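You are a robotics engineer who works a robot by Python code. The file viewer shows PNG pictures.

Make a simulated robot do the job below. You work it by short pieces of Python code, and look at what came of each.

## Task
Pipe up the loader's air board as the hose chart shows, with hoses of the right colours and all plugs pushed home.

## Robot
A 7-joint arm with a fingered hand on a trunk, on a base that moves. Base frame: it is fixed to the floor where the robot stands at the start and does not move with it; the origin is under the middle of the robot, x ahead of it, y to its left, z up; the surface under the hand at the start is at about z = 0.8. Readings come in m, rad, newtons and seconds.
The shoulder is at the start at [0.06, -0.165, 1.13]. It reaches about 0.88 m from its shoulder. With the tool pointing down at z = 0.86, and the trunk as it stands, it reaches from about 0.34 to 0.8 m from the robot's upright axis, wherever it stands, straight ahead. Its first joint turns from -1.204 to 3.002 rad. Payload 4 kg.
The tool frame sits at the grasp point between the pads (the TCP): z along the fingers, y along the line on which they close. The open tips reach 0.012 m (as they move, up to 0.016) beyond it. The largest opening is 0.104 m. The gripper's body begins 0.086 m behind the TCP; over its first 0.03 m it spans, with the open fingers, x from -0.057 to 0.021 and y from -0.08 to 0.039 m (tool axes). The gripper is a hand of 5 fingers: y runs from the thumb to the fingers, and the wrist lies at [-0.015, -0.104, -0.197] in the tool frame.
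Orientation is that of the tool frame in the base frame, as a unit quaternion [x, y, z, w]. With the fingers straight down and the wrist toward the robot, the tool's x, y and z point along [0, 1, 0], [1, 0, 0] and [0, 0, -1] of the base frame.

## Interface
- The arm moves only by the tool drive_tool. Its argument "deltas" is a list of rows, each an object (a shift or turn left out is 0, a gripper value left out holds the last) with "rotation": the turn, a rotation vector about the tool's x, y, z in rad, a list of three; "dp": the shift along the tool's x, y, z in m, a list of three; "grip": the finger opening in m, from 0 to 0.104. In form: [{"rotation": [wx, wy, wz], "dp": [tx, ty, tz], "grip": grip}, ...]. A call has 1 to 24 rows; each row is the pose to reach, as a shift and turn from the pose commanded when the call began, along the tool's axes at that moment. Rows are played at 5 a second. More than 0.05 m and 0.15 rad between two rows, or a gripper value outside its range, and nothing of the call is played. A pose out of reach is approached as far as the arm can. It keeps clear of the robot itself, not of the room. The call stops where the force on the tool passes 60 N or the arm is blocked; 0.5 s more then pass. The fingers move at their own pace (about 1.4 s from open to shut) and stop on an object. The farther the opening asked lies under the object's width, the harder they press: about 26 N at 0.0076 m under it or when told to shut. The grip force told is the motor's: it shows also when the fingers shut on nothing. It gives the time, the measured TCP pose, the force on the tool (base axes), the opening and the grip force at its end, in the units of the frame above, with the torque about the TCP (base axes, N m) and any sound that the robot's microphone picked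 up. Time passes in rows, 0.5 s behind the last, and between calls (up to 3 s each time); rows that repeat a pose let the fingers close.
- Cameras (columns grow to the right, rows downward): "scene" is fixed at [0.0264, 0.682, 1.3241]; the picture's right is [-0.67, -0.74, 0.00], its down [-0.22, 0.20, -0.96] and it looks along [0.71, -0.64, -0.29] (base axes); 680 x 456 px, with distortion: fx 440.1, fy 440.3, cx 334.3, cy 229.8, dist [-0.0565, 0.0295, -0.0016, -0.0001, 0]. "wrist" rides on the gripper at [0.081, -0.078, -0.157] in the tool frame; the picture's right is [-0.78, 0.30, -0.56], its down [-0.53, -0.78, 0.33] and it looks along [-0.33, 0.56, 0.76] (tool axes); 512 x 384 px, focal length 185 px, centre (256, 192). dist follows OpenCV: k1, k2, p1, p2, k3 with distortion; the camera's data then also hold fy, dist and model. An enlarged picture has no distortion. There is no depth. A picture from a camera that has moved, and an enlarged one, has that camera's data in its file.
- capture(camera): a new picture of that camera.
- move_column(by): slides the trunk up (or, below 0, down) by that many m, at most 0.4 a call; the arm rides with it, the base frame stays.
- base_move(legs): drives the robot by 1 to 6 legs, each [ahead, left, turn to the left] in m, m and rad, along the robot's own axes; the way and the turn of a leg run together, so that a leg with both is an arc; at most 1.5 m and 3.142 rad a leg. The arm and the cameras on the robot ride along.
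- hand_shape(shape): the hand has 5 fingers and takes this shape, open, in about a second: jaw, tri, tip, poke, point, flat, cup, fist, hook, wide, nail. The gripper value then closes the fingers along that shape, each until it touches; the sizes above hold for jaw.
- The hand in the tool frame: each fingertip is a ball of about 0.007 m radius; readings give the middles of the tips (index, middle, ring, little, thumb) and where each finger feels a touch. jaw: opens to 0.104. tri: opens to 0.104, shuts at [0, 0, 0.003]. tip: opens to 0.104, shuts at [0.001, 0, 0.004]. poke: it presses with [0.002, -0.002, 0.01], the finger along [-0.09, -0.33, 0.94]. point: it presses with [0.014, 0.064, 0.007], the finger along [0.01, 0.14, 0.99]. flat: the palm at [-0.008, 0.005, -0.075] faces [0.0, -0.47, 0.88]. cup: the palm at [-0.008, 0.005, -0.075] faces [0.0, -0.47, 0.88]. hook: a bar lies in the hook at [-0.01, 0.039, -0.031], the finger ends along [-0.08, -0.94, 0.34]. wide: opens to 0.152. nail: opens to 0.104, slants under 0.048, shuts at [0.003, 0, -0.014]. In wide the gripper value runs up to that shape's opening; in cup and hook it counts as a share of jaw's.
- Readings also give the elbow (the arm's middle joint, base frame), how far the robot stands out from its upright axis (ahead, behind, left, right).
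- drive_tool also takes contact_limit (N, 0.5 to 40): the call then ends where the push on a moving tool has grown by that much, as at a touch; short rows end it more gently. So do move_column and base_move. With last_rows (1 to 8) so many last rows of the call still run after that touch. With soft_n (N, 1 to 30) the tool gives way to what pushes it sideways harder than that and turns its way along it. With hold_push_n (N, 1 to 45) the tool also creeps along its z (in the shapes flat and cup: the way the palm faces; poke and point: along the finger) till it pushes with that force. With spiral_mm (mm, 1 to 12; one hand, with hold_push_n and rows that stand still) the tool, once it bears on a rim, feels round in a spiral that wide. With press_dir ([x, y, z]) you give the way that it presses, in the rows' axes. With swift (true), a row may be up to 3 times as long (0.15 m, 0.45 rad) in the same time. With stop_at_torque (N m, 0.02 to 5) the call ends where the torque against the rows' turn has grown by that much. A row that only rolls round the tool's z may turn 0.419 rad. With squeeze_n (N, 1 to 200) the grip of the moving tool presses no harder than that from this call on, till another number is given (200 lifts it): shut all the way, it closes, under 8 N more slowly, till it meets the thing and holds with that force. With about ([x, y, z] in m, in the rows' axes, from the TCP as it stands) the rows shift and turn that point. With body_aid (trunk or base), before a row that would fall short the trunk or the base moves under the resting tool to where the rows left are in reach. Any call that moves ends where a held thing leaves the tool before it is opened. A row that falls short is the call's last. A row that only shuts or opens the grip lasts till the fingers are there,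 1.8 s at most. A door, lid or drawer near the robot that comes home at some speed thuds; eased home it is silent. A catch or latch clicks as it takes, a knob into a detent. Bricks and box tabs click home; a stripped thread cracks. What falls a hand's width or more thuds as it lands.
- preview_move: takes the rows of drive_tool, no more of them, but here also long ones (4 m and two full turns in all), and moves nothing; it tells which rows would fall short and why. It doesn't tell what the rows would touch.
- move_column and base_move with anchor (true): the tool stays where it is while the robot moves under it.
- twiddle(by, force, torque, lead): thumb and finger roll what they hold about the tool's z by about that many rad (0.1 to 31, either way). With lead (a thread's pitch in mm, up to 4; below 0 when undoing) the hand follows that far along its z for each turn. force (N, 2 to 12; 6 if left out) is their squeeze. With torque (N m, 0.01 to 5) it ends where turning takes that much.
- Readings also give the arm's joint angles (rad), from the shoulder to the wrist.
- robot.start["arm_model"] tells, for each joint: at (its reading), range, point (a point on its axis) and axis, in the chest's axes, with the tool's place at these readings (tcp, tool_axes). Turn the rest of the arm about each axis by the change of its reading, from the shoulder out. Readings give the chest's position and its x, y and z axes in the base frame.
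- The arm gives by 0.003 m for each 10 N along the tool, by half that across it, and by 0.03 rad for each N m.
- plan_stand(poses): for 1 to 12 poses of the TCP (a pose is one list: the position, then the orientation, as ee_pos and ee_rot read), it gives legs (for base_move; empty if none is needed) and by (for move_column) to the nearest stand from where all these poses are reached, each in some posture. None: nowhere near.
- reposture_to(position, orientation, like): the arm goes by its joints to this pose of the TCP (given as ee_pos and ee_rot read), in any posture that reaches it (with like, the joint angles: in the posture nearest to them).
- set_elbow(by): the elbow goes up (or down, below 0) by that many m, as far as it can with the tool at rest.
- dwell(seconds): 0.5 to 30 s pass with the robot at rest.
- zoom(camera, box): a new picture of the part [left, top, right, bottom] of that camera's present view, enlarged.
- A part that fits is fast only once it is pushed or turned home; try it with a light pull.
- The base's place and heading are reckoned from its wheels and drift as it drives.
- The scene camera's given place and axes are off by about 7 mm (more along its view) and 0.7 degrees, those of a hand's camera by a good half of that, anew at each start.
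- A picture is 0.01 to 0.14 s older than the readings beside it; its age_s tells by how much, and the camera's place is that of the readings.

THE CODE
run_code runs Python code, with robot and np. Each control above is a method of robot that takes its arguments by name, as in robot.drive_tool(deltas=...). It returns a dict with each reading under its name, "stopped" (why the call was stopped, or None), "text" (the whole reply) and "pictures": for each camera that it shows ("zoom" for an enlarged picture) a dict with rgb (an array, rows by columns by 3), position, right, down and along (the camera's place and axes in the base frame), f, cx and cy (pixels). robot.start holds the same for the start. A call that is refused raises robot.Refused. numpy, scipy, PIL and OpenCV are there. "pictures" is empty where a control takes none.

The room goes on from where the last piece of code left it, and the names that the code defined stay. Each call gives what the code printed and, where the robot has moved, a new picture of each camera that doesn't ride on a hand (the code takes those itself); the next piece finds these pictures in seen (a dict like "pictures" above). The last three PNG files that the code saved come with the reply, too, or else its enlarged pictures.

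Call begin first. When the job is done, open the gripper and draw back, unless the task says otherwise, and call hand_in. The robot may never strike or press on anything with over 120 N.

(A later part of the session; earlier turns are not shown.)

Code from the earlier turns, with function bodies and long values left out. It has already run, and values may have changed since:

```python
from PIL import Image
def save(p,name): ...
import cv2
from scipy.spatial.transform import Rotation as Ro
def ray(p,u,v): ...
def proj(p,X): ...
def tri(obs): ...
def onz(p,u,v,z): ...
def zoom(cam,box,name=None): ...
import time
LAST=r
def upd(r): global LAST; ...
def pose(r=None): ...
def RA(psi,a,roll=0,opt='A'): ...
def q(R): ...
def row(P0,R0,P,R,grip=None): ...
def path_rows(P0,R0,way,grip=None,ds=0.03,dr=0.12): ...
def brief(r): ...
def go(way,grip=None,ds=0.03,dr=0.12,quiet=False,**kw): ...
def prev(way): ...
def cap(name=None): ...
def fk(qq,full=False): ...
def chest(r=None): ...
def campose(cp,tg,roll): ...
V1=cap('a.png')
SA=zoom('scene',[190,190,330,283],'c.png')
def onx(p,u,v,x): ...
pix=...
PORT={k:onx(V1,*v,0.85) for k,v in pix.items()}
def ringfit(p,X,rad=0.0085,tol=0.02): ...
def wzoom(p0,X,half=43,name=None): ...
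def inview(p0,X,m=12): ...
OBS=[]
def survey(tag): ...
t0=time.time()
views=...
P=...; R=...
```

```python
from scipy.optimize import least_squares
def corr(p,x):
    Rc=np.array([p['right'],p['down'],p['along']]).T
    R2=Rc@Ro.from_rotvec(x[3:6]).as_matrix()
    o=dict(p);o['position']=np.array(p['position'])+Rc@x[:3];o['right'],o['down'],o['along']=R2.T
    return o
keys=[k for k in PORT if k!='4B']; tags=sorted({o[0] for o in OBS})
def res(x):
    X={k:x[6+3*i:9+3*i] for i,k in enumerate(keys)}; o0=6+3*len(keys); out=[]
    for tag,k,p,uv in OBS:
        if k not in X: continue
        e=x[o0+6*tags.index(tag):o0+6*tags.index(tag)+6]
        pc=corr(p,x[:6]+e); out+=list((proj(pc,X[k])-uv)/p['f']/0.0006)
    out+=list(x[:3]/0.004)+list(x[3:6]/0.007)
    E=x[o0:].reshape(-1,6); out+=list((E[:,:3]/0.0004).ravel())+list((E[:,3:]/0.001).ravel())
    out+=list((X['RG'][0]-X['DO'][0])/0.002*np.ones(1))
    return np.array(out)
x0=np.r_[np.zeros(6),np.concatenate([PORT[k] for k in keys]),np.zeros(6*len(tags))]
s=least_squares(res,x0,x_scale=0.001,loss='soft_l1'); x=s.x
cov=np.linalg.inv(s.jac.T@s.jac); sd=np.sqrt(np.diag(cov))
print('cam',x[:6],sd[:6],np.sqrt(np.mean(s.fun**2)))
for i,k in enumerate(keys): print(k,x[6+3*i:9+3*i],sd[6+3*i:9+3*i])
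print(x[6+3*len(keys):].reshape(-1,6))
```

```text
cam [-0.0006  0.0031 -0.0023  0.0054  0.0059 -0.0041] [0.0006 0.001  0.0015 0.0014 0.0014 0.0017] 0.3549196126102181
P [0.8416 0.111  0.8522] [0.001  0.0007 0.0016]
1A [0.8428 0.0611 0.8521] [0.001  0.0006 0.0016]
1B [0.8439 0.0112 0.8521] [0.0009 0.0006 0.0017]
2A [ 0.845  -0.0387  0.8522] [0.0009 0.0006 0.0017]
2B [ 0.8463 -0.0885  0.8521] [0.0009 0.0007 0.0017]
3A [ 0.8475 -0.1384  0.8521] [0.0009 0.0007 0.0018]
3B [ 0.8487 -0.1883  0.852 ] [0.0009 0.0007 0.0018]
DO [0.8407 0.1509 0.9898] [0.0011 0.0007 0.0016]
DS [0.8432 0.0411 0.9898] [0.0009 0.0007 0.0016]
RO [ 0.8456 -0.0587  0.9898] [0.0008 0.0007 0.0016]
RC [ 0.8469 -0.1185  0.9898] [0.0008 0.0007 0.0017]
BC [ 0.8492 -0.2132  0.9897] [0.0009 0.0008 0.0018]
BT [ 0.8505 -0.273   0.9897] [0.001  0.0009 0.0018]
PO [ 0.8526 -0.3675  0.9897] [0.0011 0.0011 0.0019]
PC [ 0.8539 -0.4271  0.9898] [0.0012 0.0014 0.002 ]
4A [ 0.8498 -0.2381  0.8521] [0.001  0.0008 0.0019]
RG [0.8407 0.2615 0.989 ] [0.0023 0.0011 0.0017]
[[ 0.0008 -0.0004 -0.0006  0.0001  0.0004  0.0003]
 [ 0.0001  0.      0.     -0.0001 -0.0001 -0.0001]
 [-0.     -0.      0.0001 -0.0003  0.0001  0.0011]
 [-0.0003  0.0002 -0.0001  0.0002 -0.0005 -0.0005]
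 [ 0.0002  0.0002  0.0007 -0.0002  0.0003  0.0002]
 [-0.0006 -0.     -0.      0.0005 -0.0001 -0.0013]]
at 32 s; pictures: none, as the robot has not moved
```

```python
# structured board model
def board(b,ss):
    o=np.array([b[0],b[1],0]);al=np.array([np.sin(b[2]),-np.cos(b[2]),0]);X={}
    for i,k in enumerate(['P','1A','1B','2A','2B','3A','3B','4A','4B']): X[k]=o+al*0.05*i+[0,0,b[3]]
    for k,s_ in zip(UP,ss): X[k]=o+al*s_+[0,0,b[4]]
    return X
UP=['RG','DO','DS','RO','RC','BC','BT','PO','PC']
def res2(x):
    X=board(x[6:11],x[11:20]);out=[]
    for tag,k,p,uv in OBS:
        e=x[20+6*tags.index(tag):26+6*tags.index(tag)]
        out+=list((proj(corr(p,x[:6]+e),X[k])-uv)/p['f']/0.0004)
    out+=list(x[:3]/0.004)+list(x[3:6]/0.007)
    E=x[20:].reshape(-1,6); out+=list((E[:,:3]/0.0004).ravel())+list((E[:,3:]/0.001).ravel())
    return np.array(out)
x0=np.r_[x[:6],0.8416,0.111,0.0236,0.852,0.99,[0.111-PORT[k][1] for k in UP],np.zeros(6*len(tags))]
s=least_squares(res2,x0,x_scale=0.001,loss='soft_l1'); x2=s.x; print(x2[:20],np.sqrt(np.diag(np.linalg.inv(s.jac.T@s.jac)))[:20],np.sqrt(np.mean(s.fun**2)))
WC=x2[:6].copy(); PORT=board(x2[6:11],x2[11:20]); YAW=x2[8]; NB=np.array([np.cos(YAW),np.sin(YAW),0]); LB=np.array([-np.sin(YAW),np.cos(YAW),0])
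# scene observations
SOBS=[]
for box in ([190,215,303,291],[262,245,375,321],[310,185,423,261],[330,225,443,301],[230,200,343,276]):
    p=zoom('scene',box)
    for k,X in PORT.items():
        b=ringfit(p,X,rad=0.009,tol=0.022)
        if b is not None: SOBS.append((k,{a:p[a] for a in p if a!='rgb'},b[1])); print(k,b[1]-proj(p,X),end='; ')
def ortho(p,z,x0=0.38,x1=0.92,y0=-0.58,y1=0.42,res=0.001):
    xs=np.arange(x1,x0,-res);ys=np.arange(y1,y0,-res)
    G=np.stack([np.repeat(xs[:,None],len(ys),1),np.repeat(ys[None],len(xs),0),np.full((len(xs),len(ys)),z)],-1)
    uv=proj(p,G.reshape(-1,3)).reshape(len(xs),len(ys),2).astype(np.float32)-0.5
    return cv2.remap(p['rgb'],uv[...,0],uv[...,1],cv2.INTER_CUBIC)
Image.fromarray(ortho(corr(cap(),WC),0.81)).save('a.png')
```

```text
[-0.0006  0.0029 -0.0028  0.0056  0.006  -0.005   0.8418  0.1113  0.0244  0.8519  0.9899 -0.1501 -0.0401  0.0699  0.17    0.2299  0.3249  0.3849
  0.4799  0.5399] [0.0006 0.0009 0.0013 0.0007 0.0013 0.0012 0.0007 0.0006 0.0018 0.0014 0.0014 0.0002 0.0001 0.0001 0.0001 0.0001 0.0001 0.0001 0.0002 0.0003] 0.4266361743280292
1A [-28.0613 -18.3202]; RG [-30.7018 -21.7705]; DO [-28.6274 -20.0507]; DS [-27.5326 -18.3682]; P [-28.5083 -18.2743]; 1A [-27.7476 -17.8504]; 1B [-27.1986 -17.2203]; 2A [-26.7349 -16.6534]; 2B [-26.2558 -16.1317]; 3A [-25.8504 -15.6075]; 3B [-25.4493 -15.0278]; RO [-25.6729 -17.266 ]; RC [-25.0036 -16.5883]; BC [-24.3048 -15.6557]; BT [-24.0183 -14.9213]; PO [-23.2412 -14.0833]; PC [-23.0461 -13.5006]; 2B [-26.0674 -16.2281]; 3A [-25.5527 -15.7513]; 3B [-25.2227 -15.2266]; 4A [-24.9511 -14.6823]; 2B [-26.2589 -16.5404]; DO [-28.5053 -20.1116]; DS [-26.8425 -18.5721]; RO [-25.7598 -17.2092];
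at 32 s; pictures: a.png
```

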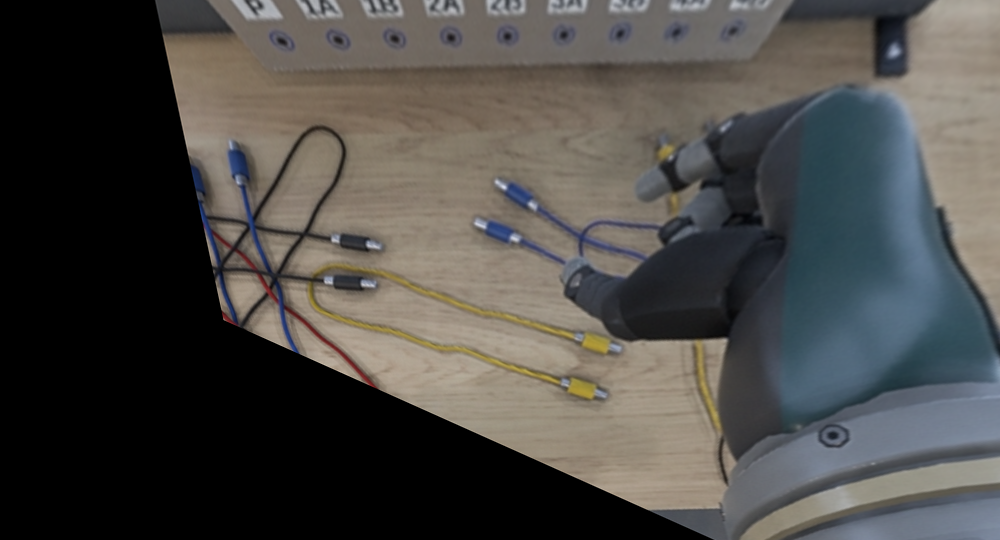

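```python
def rs(x):
    out=[]
    for k,p,uv in SOBS: out+=list((proj(corr(p,x),PORT[k])-uv)/0.5)
    return np.r_[out,x[:3]/0.008,x[3:]/0.012]
s=least_squares(rs,np.zeros(6),x_scale=0.001,loss='soft_l1'); SC=s.x; print(SC,np.sqrt(np.mean(s.fun**2)))
r=go([([0.62,-0.06,1.03],RA(60,10))])
p0=corr(cap('c.png'),WC)
A1=corr(wzoom(p0,[0.62,0.12,0.81],130),WC)
Image.fromarray(ortho(A1,0.806,0.40,0.85,-0.2,0.42,0.0006)).save('a.png')
A1z=corr(wzoom(p0,[0.64,0.16,0.81],50,'b.png'),WC)
```

```text
[ 0.0049  0.0046  0.0017 -0.0026  0.0055 -0.0041] 0.33027516729708306
t 33.0 pos [0.62, -0.0601, 1.0298] F [0.6, 0.6, -0.2] T [0.0, 0.01, 0.01] w 0.0396 gf 0.2 q [2.061, 0.518, -1.946, 1.702, -1.843, 1.321, -1.346]
at 33 s; pictures: scene, c.png, a.png, b.png
```

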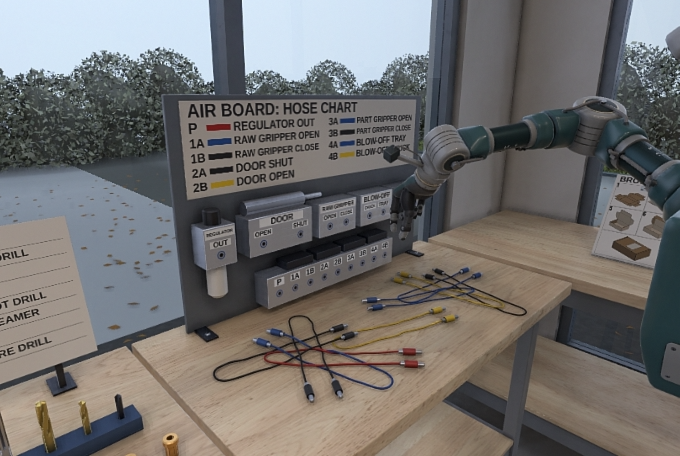

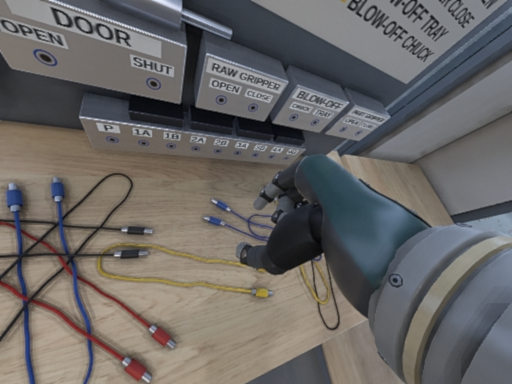

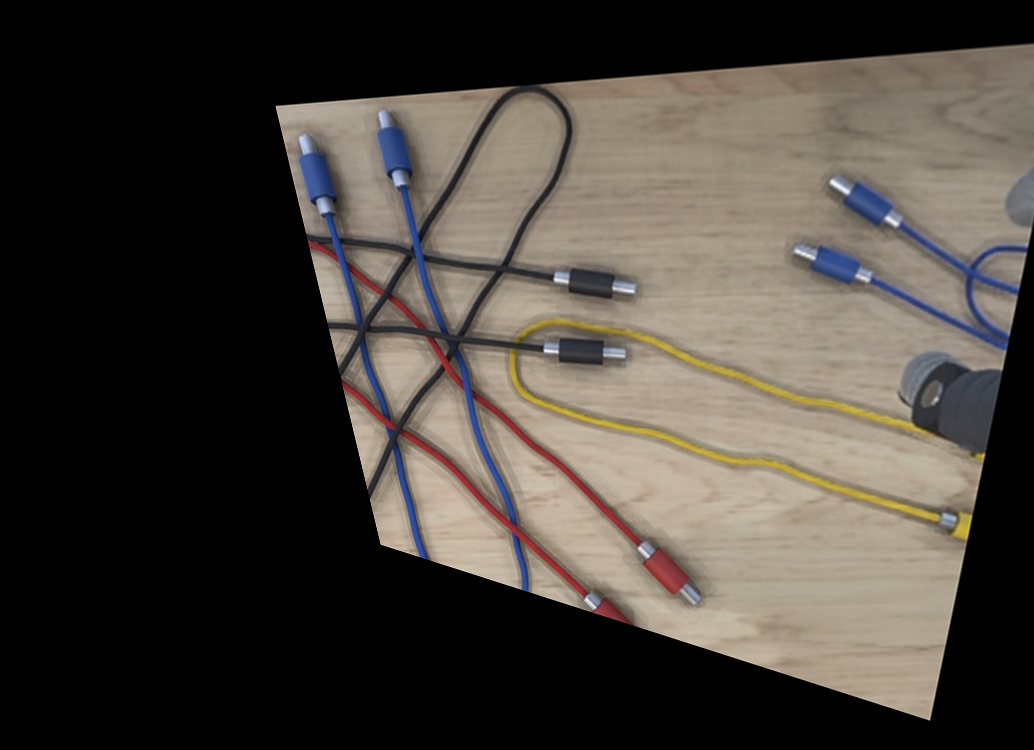

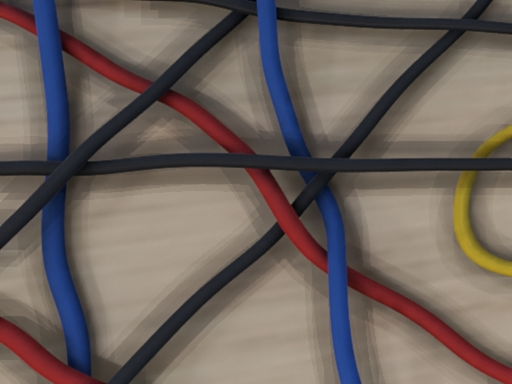

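```python
def mosaic(z,box,res,name=None,half=85,ret=False):
    p0=corr(cap(),WC); x0,x1,y0,y1=box
    cs=proj(p0,np.array([[x,y,z] for x in (x0,x1) for y in (y0,y1)]))
    u0,v0=np.clip(cs.min(0),0,[512,384]);u1,v1=np.clip(cs.max(0),0,[512,384])
    out=ortho(p0,z,x0,x1,y0,y1,res); hh=half*0.75
    for u in np.linspace(u0+half,max(u0+half,u1-half),max(1,int(np.ceil((u1-u0)/(1.9*half))))):
        for v in np.linspace(v0+hh,max(v0+hh,v1-hh),max(1,int(np.ceil((v1-v0)/(1.9*hh))))):
            uu=np.clip(u,half,512-half);vv=np.clip(v,hh,384-hh)
            p=corr(zoom('wrist',[uu-half,vv-hh,uu+half,vv+hh]),WC)
            o=ortho(p,z,x0,x1,y0,y1,res); p2=dict(p);p2['rgb']=np.full(p['rgb'].shape[:2],255,np.uint8)
            m=cv2.erode((ortho(p2,z,x0,x1,y0,y1,res)>250).astype(np.uint8),np.ones((3,3)))>0
            out[m]=o[m]
    out=grid(out,box,res)
    if name: Image.fromarray(out).save(name)
    return out
def grid(out,box,res,step=0.05):
    x0,x1,y0,y1=box; out=np.ascontiguousarray(out)
    for x in np.arange(np.ceil(x0/step)*step,x1,step):
        v=int(round((x1-x)/res)); cv2.putText(out,'%.2f'%x,(2,v+4),0,0.4,(255,255,255),1)
        for y in np.arange(np.ceil(y0/step)*step,y1,step):
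            u=int(round((y1-y)/res)); cv2.drawMarker(out,(u,v),(0,255,0),0,5,1)
    for y in np.arange(np.ceil(y0/step)*step,y1,step):
        u=int(round((y1-y)/res)); cv2.putText(out,'%.2f'%y,(u-16,12),0,0.4,(255,255,255),1)
    return out
W=[([0.56,0.06,1.05],RA(80,10))]; print(prev(W)); go(W)
mosaic(0.806,(0.42,0.84,-0.2,0.42),0.0006,'a.png')
W=[([0.58,-0.1,1.05],RA(70,10)),([0.58,-0.44,1.03],RA(70,10))]; t=prev(W); print(t)
if t.startswith('every'):
    go(W); mosaic(0.806,(0.38,0.84,-0.56,0.0),0.0006,'b.png')
```

```text
every row is in reach
t 34.6 pos [0.5592, 0.0587, 1.0511] F [0.2, 0.8, -0.3] T [0.02, -0.03, -0.04] w 0.0396 gf 0.0 q [2.08, 0.372, -1.834, 1.78, -1.787, 1.262, -1.445]  
every row is in reach
t 38.7 pos [0.5803, -0.4389, 1.0273] F [-0.5, 0.3, -0.2] T [0.02, 0.01, 0.02] w 0.0396 gf 0.0 q [2.138, 1.321, -1.986, 1.55, -1.67, 1.086, -2.489]
at 39 s; pictures: scene, a.png, b.png
```

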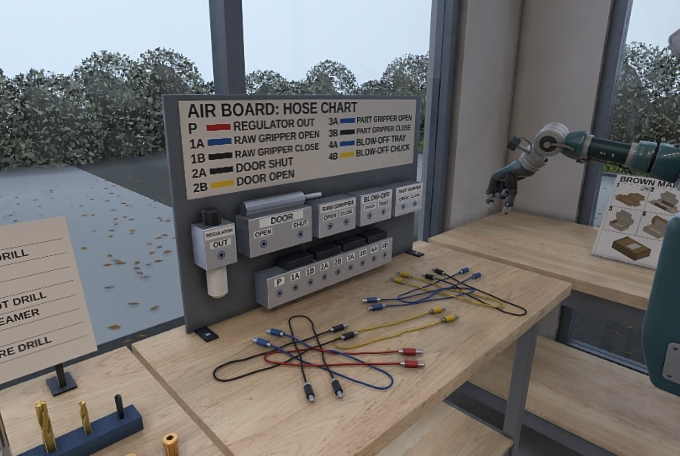

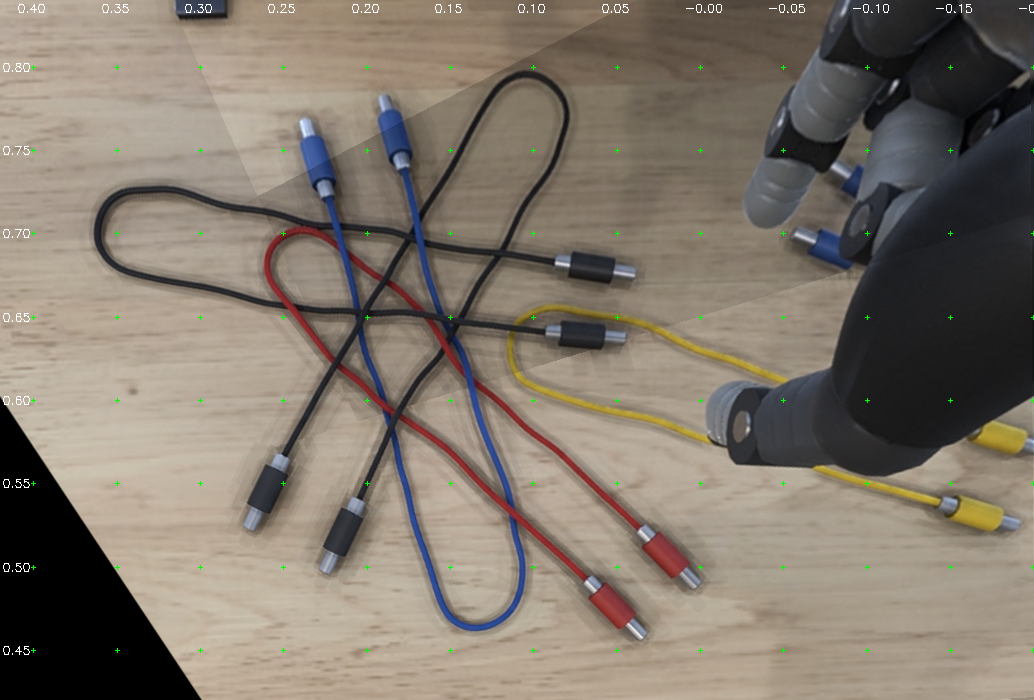

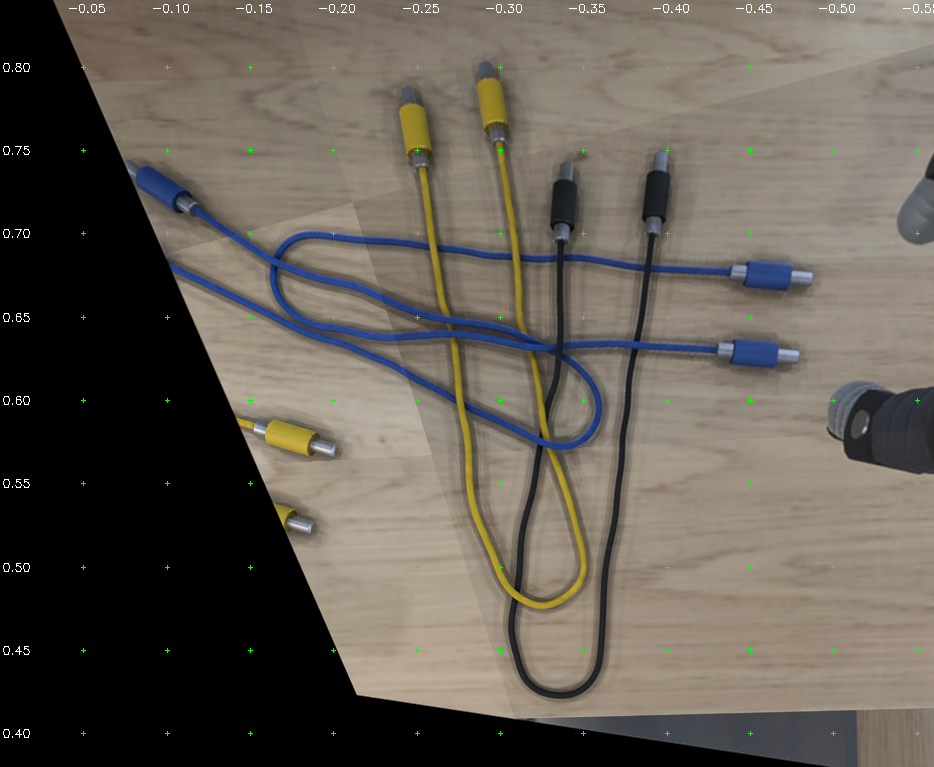

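```python
GR=np.eye(3);GT=np.zeros(3)
def pose(r=None):
    r=r or LAST
    return GR@np.array(r['ee_pos'],float)+GT,GR@Ro.from_quat(r['ee_rot']).as_matrix()
def torep(P,R): return (GR.T@(np.array(P)-GT)).tolist(),q(GR.T@R)
def xf(p,R,T):
    o=dict(p);o['position']=R@np.array(p['position'])+T
    for k in('right','down','along'):o[k]=R@np.array(p[k])
    return o
def wc(p): return xf(corr(p,WC),GR,GT)
def wcap(name=None): return wc(cap(name))
def wz(p0,X,half=43,name=None): return wc(wzoom(p0,X,half,name))
SCAM0=robot.start['pictures']['scene']
def sz(X,half=57,name=None):
    p0=corr(SCAM0,SC);u,v=proj(p0,X);hh=half*456/680
    u=np.clip(u,half,680-half);v=np.clip(v,hh,456-hh)
    return corr(zoom('scene',[round(u-half),round(v-hh),round(u+half),round(v+hh)],name),SC)
USED=set()
def portobs(keys=None,half=64,tol=0.02):
    p0=wcap(); obs=[]; done=set(USED)
    for k,X in PORT.items():
        if keys and k not in keys: continue
        if k in done or not inview(p0,X): continue
        p=wz(p0,X,half)
        for k2,X2 in PORT.items():
            if k2 in done or not inview(p,X2,40 if k2!=k else 0): continue
            b=ringfit(p,X2,rad=0.0095,tol=tol); done.add(k2)
            if b is not None: obs.append((k2,p,b[1]))
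    return obs
def register(obs=None,apply=True,sxy=0.02,syaw=0.03):
    global GR,GT
    obs=obs or portobs(); c0=pose()[0]
    def tr(x):
        R=Ro.from_rotvec(x[3:]).as_matrix(); return R,c0-R@c0+x[:3]
    def f(x):
        R,T=tr(x);out=[]
        for k,p,uv in obs: out+=list((proj(xf(p,R,T),PORT[k])-uv)/p['f']/0.0005)
        return np.r_[out,x/np.array([sxy,sxy,0.0005,0.0008,0.0008,syaw])]
    s=least_squares(f,np.zeros(6),x_scale=0.001,loss='soft_l1')
    print('reg',[o[0] for o in obs],s.x,'rms',round(float(np.sqrt(np.mean(s.fun**2))),2))
    if apply:
        x=s.x.copy();x[2:5]=0;R,T=tr(x);GR,GT=R@GR,R@GT+T
    return s.x
W=[([0.52,-0.2,1.02],RA(40,35))]; print(prev(W)); go(W)
r=upd(robot.base_move(legs=[[0.13,0,0]])); brief(r); print(r['robot x, y, heading'])
upd(robot.dwell(seconds=0.5))
register(); cap('a.png')
```

```text
every row is in reach
t 41.0 pos [0.5206, -0.1988, 1.0216] F [-0.1, 0.2, -0.1] T [0.01, 0.0, 0.0] w 0.0396 gf 0.0 q [2.053, 1.185, -1.946, 2.325, -2.253, 1.342, -0.82]  
t 42.2 pos [0.6552, -0.2026, 1.0199] F [-0.3, 0.2, 0.3] T [0.03, 0.07, 0.02] w 0.0396 gf 0.0 q [2.056, 1.189, -1.944, 2.332, -2.248, 1.346, -0.824]  
[0.1281, -0.0034, 0.001]
reg ['P', '1A', '1B', '2A', '2B', '3A', '3B', '4A', 'RO', 'RC', 'BC', 'BT', 'PO', 'PC'] [ 0.0013  0.0036  0.0007  0.0013 -0.0001  0.001 ] rms 0.39
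at 43 s; pictures: scene, a.png
```

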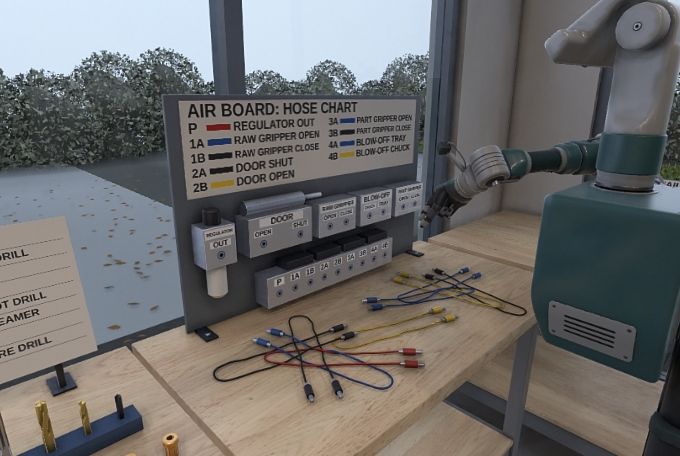

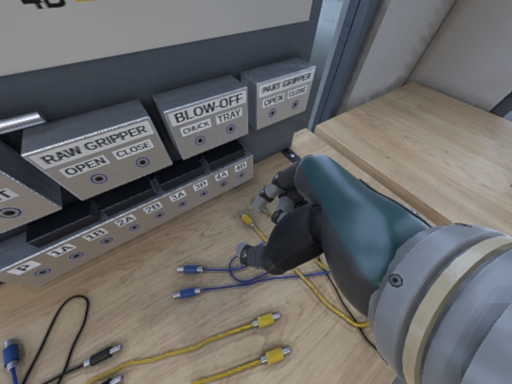

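```python
X=np.array([0.779,-0.295,0.809])
W=[([0.74,-0.29,0.93],RA(11,35)),(X+[-0.005,0,0.05],RA(11,35))]; print(prev(W))
go(W,grip=0.034)
print(LAST['fingertips'])
p0=wcap('a.png'); pw=wz(p0,X,43,'b.png'); ps=sz(X+[0,0,0.03],57,'c.png')
print(proj(pw,X),proj(ps,X))
```

```text
every row is in reach
t 45.1 pos [0.7703, -0.2956, 0.861] F [0.0, 0.0, -0.2] T [0.01, -0.01, 0.0] w 0.0362 gf 0.1 q [1.677, 0.904, -2.065, 1.77, -2.491, 1.307, -0.38]  
[[-0.0002, 0.0245, 0.0039], [-0.0089, -0.004, -0.0465], [-0.0247, -0.0068, -0.0549], [-0.0365, -0.008, -0.0623], [0.0006, -0.0247, 0.0031]]
[253.2556 190.9307] [331.7552 280.1636]
at 45 s; pictures: scene, a.png, b.png, c.png
```

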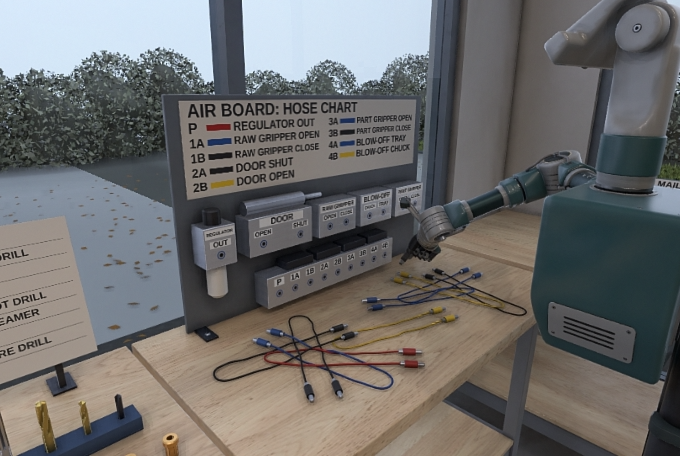

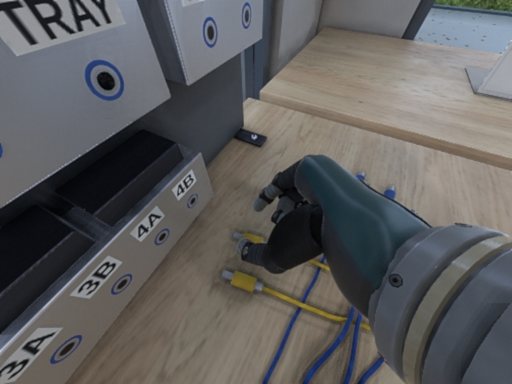

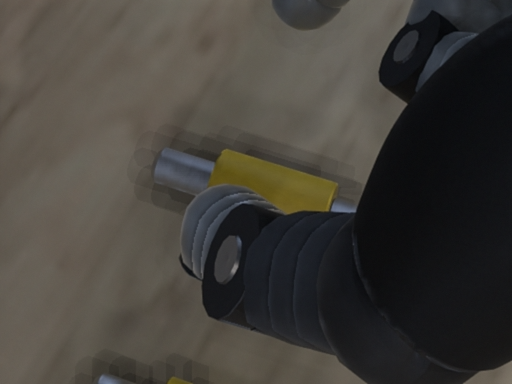

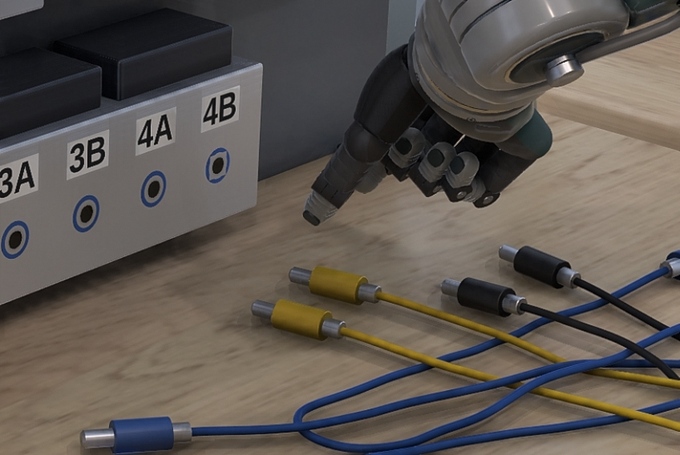

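```python
from scipy.ndimage import map_coordinates, gaussian_filter
DIM=np.array([0.008,0.013,0.0045,0.014,0.0045,0.009]) # rs,hs,rt,lt,rn,ln
def axd(psi,el): return np.array([np.cos(psi)*np.cos(el),np.sin(psi)*np.cos(el),np.sin(el)])
def frame(x):
    d=axd(x[3],x[4]);e1=np.array([-np.sin(x[3]),np.cos(x[3]),0]);return x[:3],d,e1,np.cross(d,e1)
def parts(D): return [(D[0],-D[1],D[1]),(D[2],D[1],D[1]+D[3]),(D[4],-D[1]-D[5],-D[1])]
def pts3(x,D,S):
    c,d,e1,e2=frame(x);pp=np.array(parts(D))[S[:,0].astype(int)]
    s_=pp[:,1]+S[:,1]*(pp[:,2]-pp[:,1])
    return c+s_[:,None]*d+pp[:,0:1]*(np.cos(S[:,2:3])*e1+np.sin(S[:,2:3])*e2)
def sil(p,x,D,occ=None):
    c,d,e1,e2=frame(x);v=p['position']-c;th0=np.arctan2(v@e2,v@e1);rho=np.hypot(v@e1,v@e2);S=[];T=[]
    for i,(r_,a,b) in enumerate(parts(D)):
        dt=np.arccos(r_/rho)
        for sg in(-1,1):
            for f in np.linspace(0.1,0.9,[12,8,4][i]): S.append((i,f,th0+sg*dt));T.append((i,f+0.01,th0+sg*dt))
        for f,s_,sgn in((0,a,-1),(1,b,1)):
            if (i==1 and f==0) or (i==2 and f==1): continue
            vis=(v@d-s_)*sgn>0
            for t in np.linspace(-1.2,1.2,[9,9,5][i]):
                th=th0+t+(np.pi if vis else 0);S.append((i,f,th));T.append((i,f,th+0.01))
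    S=np.array(S);T=np.array(T);X=pts3(x,D,S);U=proj(p,X);t=proj(p,pts3(x,D,T))-U;t/=np.linalg.norm(t,axis=1)[:,None]
    N=np.c_[-t[:,1],t[:,0]]
    pp=np.array(parts(D))[S[:,0].astype(int)];mid=proj(p,c+(pp[:,1:2]+pp[:,2:3])/2*d);N*=np.sign(((U-mid)*N).sum(1))[:,None]
    ok=np.ones(len(S),bool);w=p['position']-X;w/=np.linalg.norm(w,axis=1)[:,None]
    for tt in np.arange(0.001,0.05,0.001):
        Y=X+w*tt-c;s_=Y@d;rr=np.linalg.norm(Y-s_[:,None]*d,axis=1)
        for i,(r_,a,b) in enumerate(parts(D)): ok&=~((S[:,0]!=i)&(s_>a)&(s_<b)&(rr<r_))
    for A,B,r_ in (occ or []):
        for f in np.linspace(0,1,8):
            Cc=A+(B-A)*f;tt=((Cc-X)*w).sum(1);ok&=~((tt>-0.002)&(np.linalg.norm(X+w*tt[:,None]-Cc,axis=1)<r_))
    h,w_=p['rgb'].shape[:2];ok&=(U[:,0]>5)&(U[:,0]<w_-5)&(U[:,1]>5)&(U[:,1]<h-5)
    return S[ok],U[ok],N[ok]
def feat(p):
    if '_f' not in p:
        L=np.log(p['rgb'].astype(float)+15);m=L.mean(2)
        p['_f']=gaussian_filter(np.dstack([m*0.6,(L[...,0]-L[...,2])*1.5,(L[...,1]-(L[...,0]+L[...,2])/2)*1.5]),(0.8,0.8,0))
    return p['_f']
def edges(p,U,N,k):
    F=feat(p);ts=np.arange(-k,k+0.01,0.25);Q=U[:,None]+N[:,None]*ts[None,:,None]-0.5
    g=0
    for ch in range(3):
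        a=map_coordinates(F[...,ch],[Q[...,1]+N[:,None,1],Q[...,0]+N[:,None,0]],order=1,mode='nearest');b=map_coordinates(F[...,ch],[Q[...,1]-N[:,None,1],Q[...,0]-N[:,None,0]],order=1,mode='nearest');g=g+(a-b)**2
    g=np.sqrt(g);j=(g*np.exp(-0.5*(ts/k)**2)).argmax(1);gm=g[np.arange(len(U)),j]
    return U+N*ts[j][:,None],np.clip(gm/0.15,0,1)*((j>0)&(j<len(ts)-1))
def fitplug(ps,x0,prior=None,dims=False,occ=None,sched=(0.003,0.002,0.0015,0.001,0.0006,0.0006)):
    x=np.r_[x0,DIM].astype(float);n=11 if dims else 5
    for kk in sched:
        M=[]
        for p in ps:
            sc=p['f']/np.linalg.norm(x[:3]-p['position']);S,U,N=sil(p,x[:5],x[5:],occ)
            if len(S)<3: continue
            E,w=edges(p,U,N,max(1.5,kk*sc));M.append((p,S,E,N,w,sc))
        def f(y):
            D=y[5:] if dims else DIM
            o=[w*((proj(p,pts3(y[:5],D,S))-E)*N).sum(1)/(sc*kk/4) for p,S,E,N,w,sc in M]
            r_=np.concatenate(o);r_=np.sign(r_)*np.sqrt(np.log1p(r_**2))
            return np.r_[r_,(y[:5]-x0)/np.array([.02,.02,.02,.5,.5]),prior(y) if prior else []]
        s=least_squares(f,x[:n],x_scale=np.array([.001]*3+[.05]*2+[.001]*6)[:n],max_nfev=30);x[:n]=s.x
    fitplug.q=[(int((np.abs(((proj(p,pts3(x[:5],x[5:],S))-E)*N).sum(1))/sc<0.0003).astype(int)@(w>0.3)),len(S)) for p,S,E,N,w,sc in M]
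    return x[:n]
def overlay(ps,x,D=None,occ=None,span=0.045,size=400):
    D=DIM if D is None else D;outs=[]
    for p in ps:
        sc=p['f']/((x[:3]-p['position'])@p['along']);k=size/(2*span*sc);c0=proj(p,x[:3])
        A=np.array([[k,0,size/2-k*(c0[0]-0.5)],[0,k,size/2-k*(c0[1]-0.5)]])
        im=p['rgb'].astype(float);im=np.clip(255*(im/255)**0.75,0,255).astype(np.uint8)
        im=cv2.warpAffine(im,A,(size,size),flags=cv2.INTER_CUBIC)
        S,U,N=sil(p,x[:5],D,occ)
        for u in (U-c0)*k+size/2: cv2.circle(im,(int(round(u[0]*8)),int(round(u[1]*8))),9,(0,255,0),-1,cv2.LINE_AA,3)
        outs.append(im)
    return np.hstack(outs)
X1=np.array([0.763,-0.249,0.809]);pw1=wz(p0,X1,43)
xa=fitplug([pw1,ps],np.r_[X1,np.radians(11),0],dims=True);print(xa,fitplug.q)
xb=fitplug([pw,ps],np.r_[X,np.radians(11),0]);print(xb,fitplug.q)
Image.fromarray(np.vstack([overlay([pw1,ps],xa,xa[5:]),overlay([pw,ps],xb)])).save('a.png')
```

```text
[ 0.7604 -0.2494  0.8068  0.1791 -0.0172  0.0073  0.0128  0.0038  0.0184  0.0043  0.0057] [(57, 75), (57, 73)]
[ 0.7776 -0.294   0.8088  0.2074  0.0495] [(26, 75), (32, 73)]
at 45 s; pictures: a.png
```

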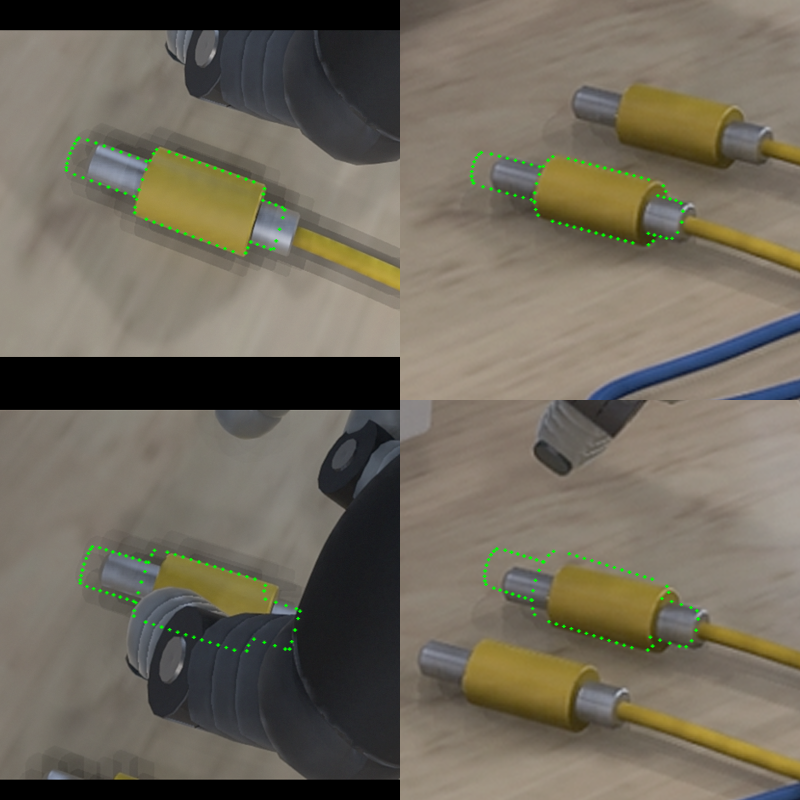

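```python
DIM=np.array([0.0073,0.0128,0.004,0.0125,0.0044,0.009])
def escore(p,U,N,sig):
    key='_f%.1f'%sig
    if key not in p: p[key]=gaussian_filter(feat(p),(sig,sig,0))
    F=p[key];g=0;A=U+N*sig*1.2-0.5;B=U-N*sig*1.2-0.5
    for ch in range(3):
        g=g+(map_coordinates(F[...,ch],[A[...,1],A[...,0]],order=1,mode='nearest')-map_coordinates(F[...,ch],[B[...,1],B[...,0]],order=1,mode='nearest'))**2
    return np.tanh(np.sqrt(g)/0.2).sum(-1)
def coarse(ps,x0,rng=(0.006,0.006,0),ang=(10,0),occ=None,step=0.0008):
    best=(-1,None)
    for da in np.radians(np.arange(-ang[0],ang[0]+.1,4 if ang[0] else 1)):
      for de in np.radians(np.arange(-ang[1],ang[1]+.1,4 if ang[1] else 1)):
        x=np.array(x0,float)+[0,0,0,da,de];c,d,e1,e2=frame(x)
        g=np.array(np.meshgrid(*[np.arange(-np.floor(r_/step),np.floor(r_/step)+.1)*step for r_ in rng])).reshape(3,-1).T
        off=g@np.array([axd(x[3],0),e1,[0,0,1]]);tot=0
        for p in ps:
            S,U,N=sil(p,x,DIM,occ);sc=p['f']/np.linalg.norm(c-p['position'])
            if len(S)<3: continue
            dU=proj(p,c+off)-proj(p,c)
            tot=tot+escore(p,U[None]+dU[:,None],N[None],round(max(1,sc*0.0004),1))/len(S)
        j=np.argmax(tot)
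        if tot[j]>best[0]: best=(tot[j],x+np.r_[off[j],0,0])
    return best[1]
FINE=(0.0012,0.001,0.0006,0.0006)
ZP=0.807
xa=coarse([pw1,ps],np.r_[X1[:2],ZP,np.radians(11),0],rng=(0.006,0.006,0.002));print(xa)
xa=fitplug([pw1,ps],xa,dims=True,sched=FINE);print(xa,fitplug.q)
xb=coarse([pw,ps],np.r_[X[:2],ZP,np.radians(11),0],rng=(0.006,0.006,0.002))
xb=fitplug([pw,ps],xb,sched=FINE);print(xb,fitplug.q)
Image.fromarray(np.vstack([overlay([pw1,ps],xa,xa[5:]),overlay([pw,ps],xb)])).save('a.png')
```

```text
[ 0.7606 -0.2494  0.807   0.1571  0.    ]
[ 0.7604 -0.2494  0.8068  0.1735 -0.0175  0.0073  0.0129  0.004   0.0131  0.0045  0.0091] [(75, 75), (68, 73)]
[ 0.7754 -0.2958  0.8071  0.1851 -0.0236] [(49, 75), (72, 73)]
at 45 s; pictures: a.png
```

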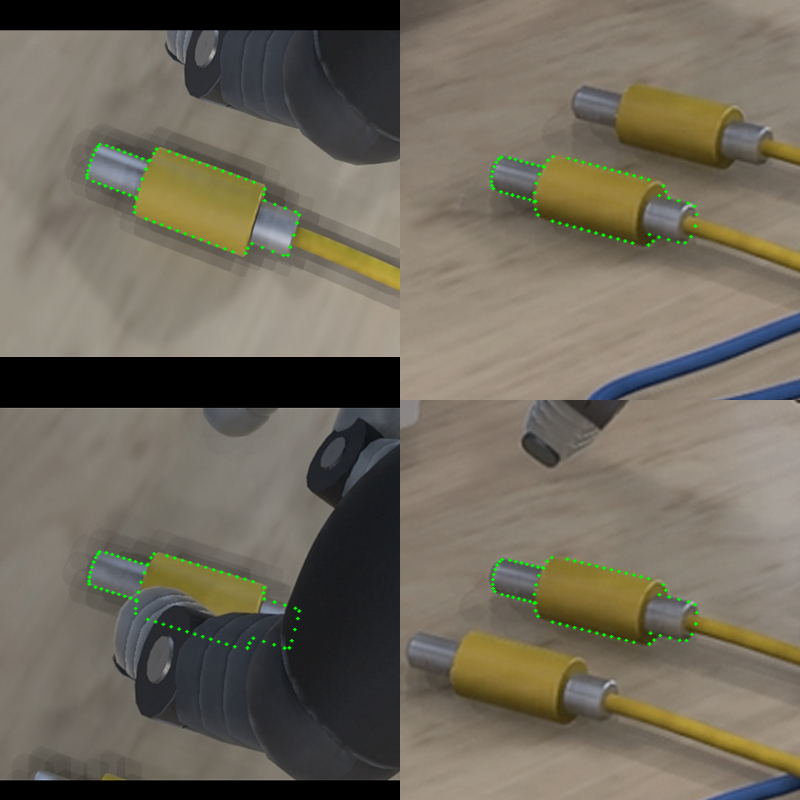

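```python
DIM=np.array([0.0073,0.0129,0.004,0.0129,0.0045,0.009])
TIPC=np.array([0.0,0.0,0.0037])
def err(P,R):
    P0,R0=pose();return np.array(P)-P0,Ro.from_matrix(R@R0.T).as_rotvec()
def settle(P,R,n=3,tol=0.0005,**kw):
    for i in range(n):
        e,w=err(P,R)
        if np.linalg.norm(e)<tol and np.linalg.norm(w)<0.008: break
        P0,R0=pose();rw=row(P0,R0,P,R)
        r=upd(robot.drive_tool(deltas=[rw,rw],**kw))
        if r['stopped']: brief(r);break
    e,w=err(P,R);print('settle',i,e,w)
def shift(dw,n=1,hold=0,grip=None,quiet=False,**kw):
    R0=pose()[1];rows=[{'dp':(R0.T@np.array(dw)*min(1,(i+1)/n)).tolist()} for i in range(n+hold)]
    if grip is not None:
        for r_ in rows:r_['grip']=grip
    r=upd(robot.drive_tool(deltas=rows,**kw))
    if not quiet or r['stopped']: brief(r)
    return r
def tipc(): 
    P,R=pose();return P+R@TIPC
R=RA(np.degrees(xb[3]),35); Xg=xb[:3]-0.002*axd(xb[3],0)
Pg=Xg-R@TIPC
go([(Pg+[0,0,0.02],R)],grip=0.03); settle(Pg+[0,0,0.02],R)
shift([0,0,-0.022],n=11,contact_limit=2.5)
print(tipc(),Xg,LAST['text'])
p0=wcap(); pw=wz(p0,Xg,43,'b.png'); ps=sz(Xg+[0,0,0.01],57,'c.png')
```

```text
t 46.0 pos [0.7706, -0.3016, 0.8308] F [-0.3, 1.2, -0.2] T [-0.02, -0.01, 0.0] w 0.0269 gf 0.1 q [1.618, 0.885, -2.075, 1.723, -2.529, 1.276, -0.346]  
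settle 2 [0.0013 0.0014 0.0011] [ 0.0055  0.0039 -0.0011]
t 50.4 pos [0.7675, -0.3021, 0.8111] F [-0.2, -0.8, 1.2] T [-0.02, -0.04, 0.01] w 0.0293 gf 0.1 q [1.566, 0.873, -2.079, 1.7, -2.566, 1.255, -0.309] STOP stopped in row 11: the force on the tool changed by as much as was asked; the commanded pose now lies on the row's line, as far along as the tool got
   > touch: [[-0.0048, 0.0222, 0.0116], -, -, -, -]
   > stopped in row 11: the force on the tool changed by as much as was asked; the commanded pose now lies on the row's line, as far along as the tool got
[ 0.771  -0.298   0.8081] [ 0.7735 -0.2962  0.8071] t: 50.4
ee_pos: [0.7675, -0.3021, 0.8111]
ee_rot: [0.95, 0.088, 0.297, -0.028]
ft_force: [-0.2, -0.8, 1.2]
torque: [-0.02, -0.04, 0.01]
gripper_width: 0.0293
grip_force: 0.1
shape: tip
fingertips: [[0.0, 0.0218, 0.0037], [-0.0072, -0.0044, -0.047], [-0.0246, -0.0076, -0.0545], [-0.0375, -0.0081, -0.062], [0.0001, -0.0229, 0.0028]]
touch: [[-0.0048, 0.0222, 0.0116], -, -, -, -]
joint angles: [1.566, 0.873, -2.079, 1.7, -2.566, 1.255, -0.309]
elbow: [0.4222, -0.4176, 1.1263]
joints allow a turn about the tool's z of: [6.283, -0.349]
trunk travel left (down, up): [-0.631, 0.279]
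robot x, y, heading: [0.1285, -0.0034, 0.001]
stands out: [0.653, 0.24, 0.24, 0.496]
chest position: [0.1342, -0.004, 1.1365]
chest axes: [[1.0, -0.0023, -0.0026], [0.0023, 1.0, 0.003], [0.0026, -0.003, 1.0]]
stopped in row 11: the force on the tool changed by as much as was asked; the commanded pose now lies on the row's line, as far along as the tool got
at 50 s; pictures: scene, b.png, c.png
```

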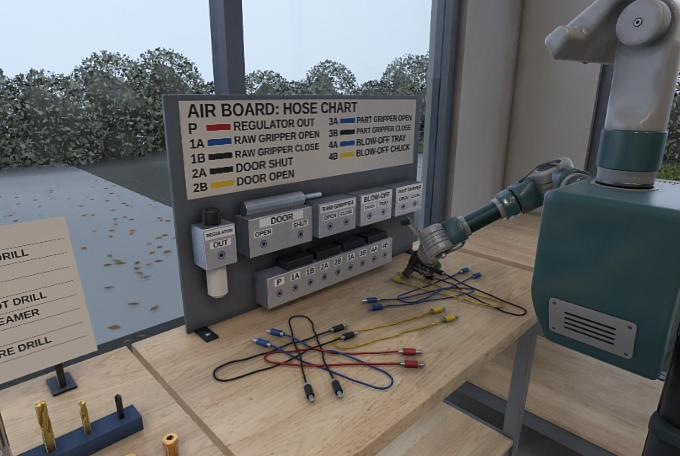

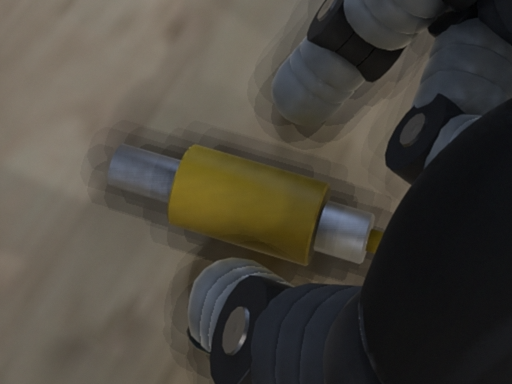

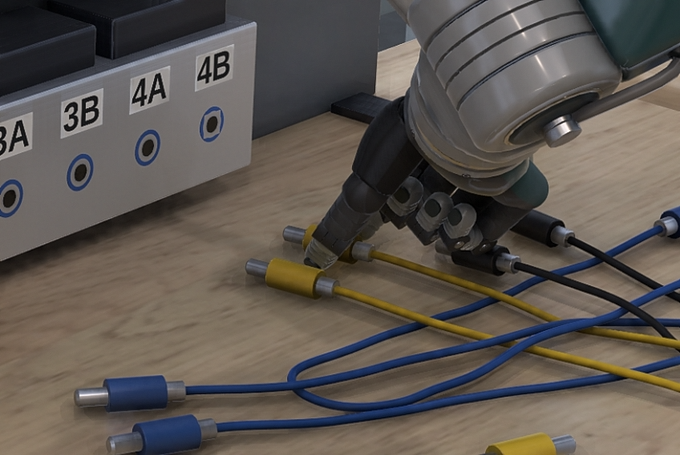

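```python
xc=fitplug([pw],xb,prior=lambda y:[(y[2]-0.807)/0.0001,y[4]/0.01],sched=(0.002,)+FINE);print(xc,xb,fitplug.q)
e=Xg-tipc(); e[2]=0.0003
shift(e,n=1,hold=1); print(tipc()-Xg)
r=upd(robot.drive_tool(deltas=[{'grip':0.0}],squeeze_n=200)); brief(r); print(r['fingertips'],tipc()-Xg)
p0=wcap(); pw=wz(p0,Xg,43,'b.png')
```

```text
[ 0.7738 -0.2949  0.807   0.1932 -0.0013] [ 0.7754 -0.2958  0.8071  0.1851 -0.0236] [(49, 75)]
t 51.2 pos [0.7695, -0.3005, 0.8128] F [0.1, -0.3, 0.3] T [0.03, -0.02, 0.01] w 0.0332 gf 0.1 q [1.564, 0.864, -2.077, 1.693, -2.562, 1.257, -0.309]  
[-0.0005 -0.0002  0.0027]
t 52.9 pos [0.7696, -0.3009, 0.8128] F [-0.2, -0.08, 0.2] T [0.02, 0.0, -0.01] w 0.0129 gf 22.5 q [1.564, 0.864, -2.077, 1.693, -2.562, 1.257, -0.309]  
   > touch: [[-0.0003, 0.0093, 0.0026], -, -, -, [-0.0006, -0.0035, 0.0031]]
[[0.0, 0.0137, 0.0029], [-0.008, -0.0041, -0.0492], [-0.0252, -0.0076, -0.0569], [-0.0361, -0.0078, -0.064], [0.0002, -0.0097, 0.002]] [-0.0004 -0.0006  0.0027]
at 54 s; pictures: scene, b.png
```

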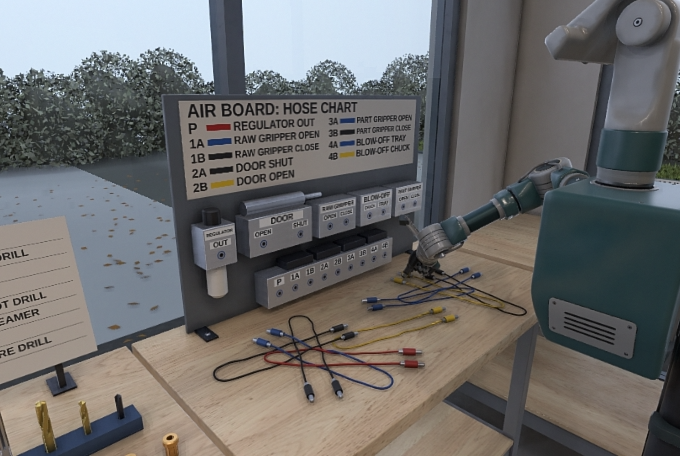

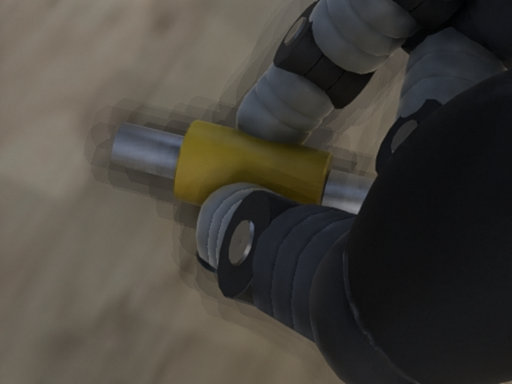

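```python
def handocc():
    P,R=pose();f=np.array(LAST['fingertips']);T=lambda v:P+R@np.array(v)
    return [(T(f[4]),T(f[4]+[0,-0.014,-0.03]),0.0085),(T(f[0]),T(f[0]+[0,0.01,-0.02]),0.0075),(T([0.003,-0.032,-0.06]),T([0.003,-0.03,-0.10]),0.021)]
def totool(x):
    P,R=pose();return R.T@(x[:3]-P),R.T@axd(x[3],x[4])
def fromtool(h):
    P,R=pose();d=R@h[1];return np.r_[P+R@h[0],np.arctan2(d[1],d[0]),np.arcsin(d[2])]
def inhand(h0,usescene=True,name='a.png',rng=(0.003,0.0016,0.0032),ang=(4,8)):
    x0=fromtool(h0);p0=wcap();ps=[wz(p0,x0[:3]+0.005*axd(*x0[3:]),43)]
    if usescene: ps.append(sz(x0[:3],57))
    P,R=pose();f=np.array(LAST['fingertips']);ym=(f[0,1]+f[4,1])/2;occ=handocc()
    x=coarse(ps,x0,rng=rng,ang=ang,occ=occ)
    x=fitplug(ps,x,occ=occ,sched=FINE,prior=lambda y:[((R.T@(y[:3]-P))[1]-ym)/0.001])
    h=totool(x);print('plug',x[:3],np.degrees(x[3:]),'tool',h[0],h[1],'ym',round(ym,4),fitplug.q)
    if name: Image.fromarray(overlay(ps,x,occ=occ,size=500)).save(name)
    return x,h
h0=totool(np.r_[Xg+0.002*axd(xb[3],0),xb[3],0])
shift([0,0,0.04],n=5,hold=1)
xh,h=inhand(h0)
```

```text
t 54.9 pos [0.7691, -0.2991, 0.8527] F [-0.1, -0.6, -0.4] T [0.02, -0.01, 0.0] w 0.0119 gf 23.1 q [1.635, 0.901, -2.047, 1.751, -2.508, 1.306, -0.375]  
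   > touch: [[0.0003, 0.0104, 0.003], -, -, -, [0.0002, -0.0043, 0.0034]]
plug [ 0.774  -0.2982  0.8474] [12.5372 -1.0594] tool [-0.0007  0.0034  0.006 ] [ 0.8095 -0.0322  0.5862] ym 0.002 [(39, 42), (48, 55)]
at 55 s; pictures: scene, a.png
```

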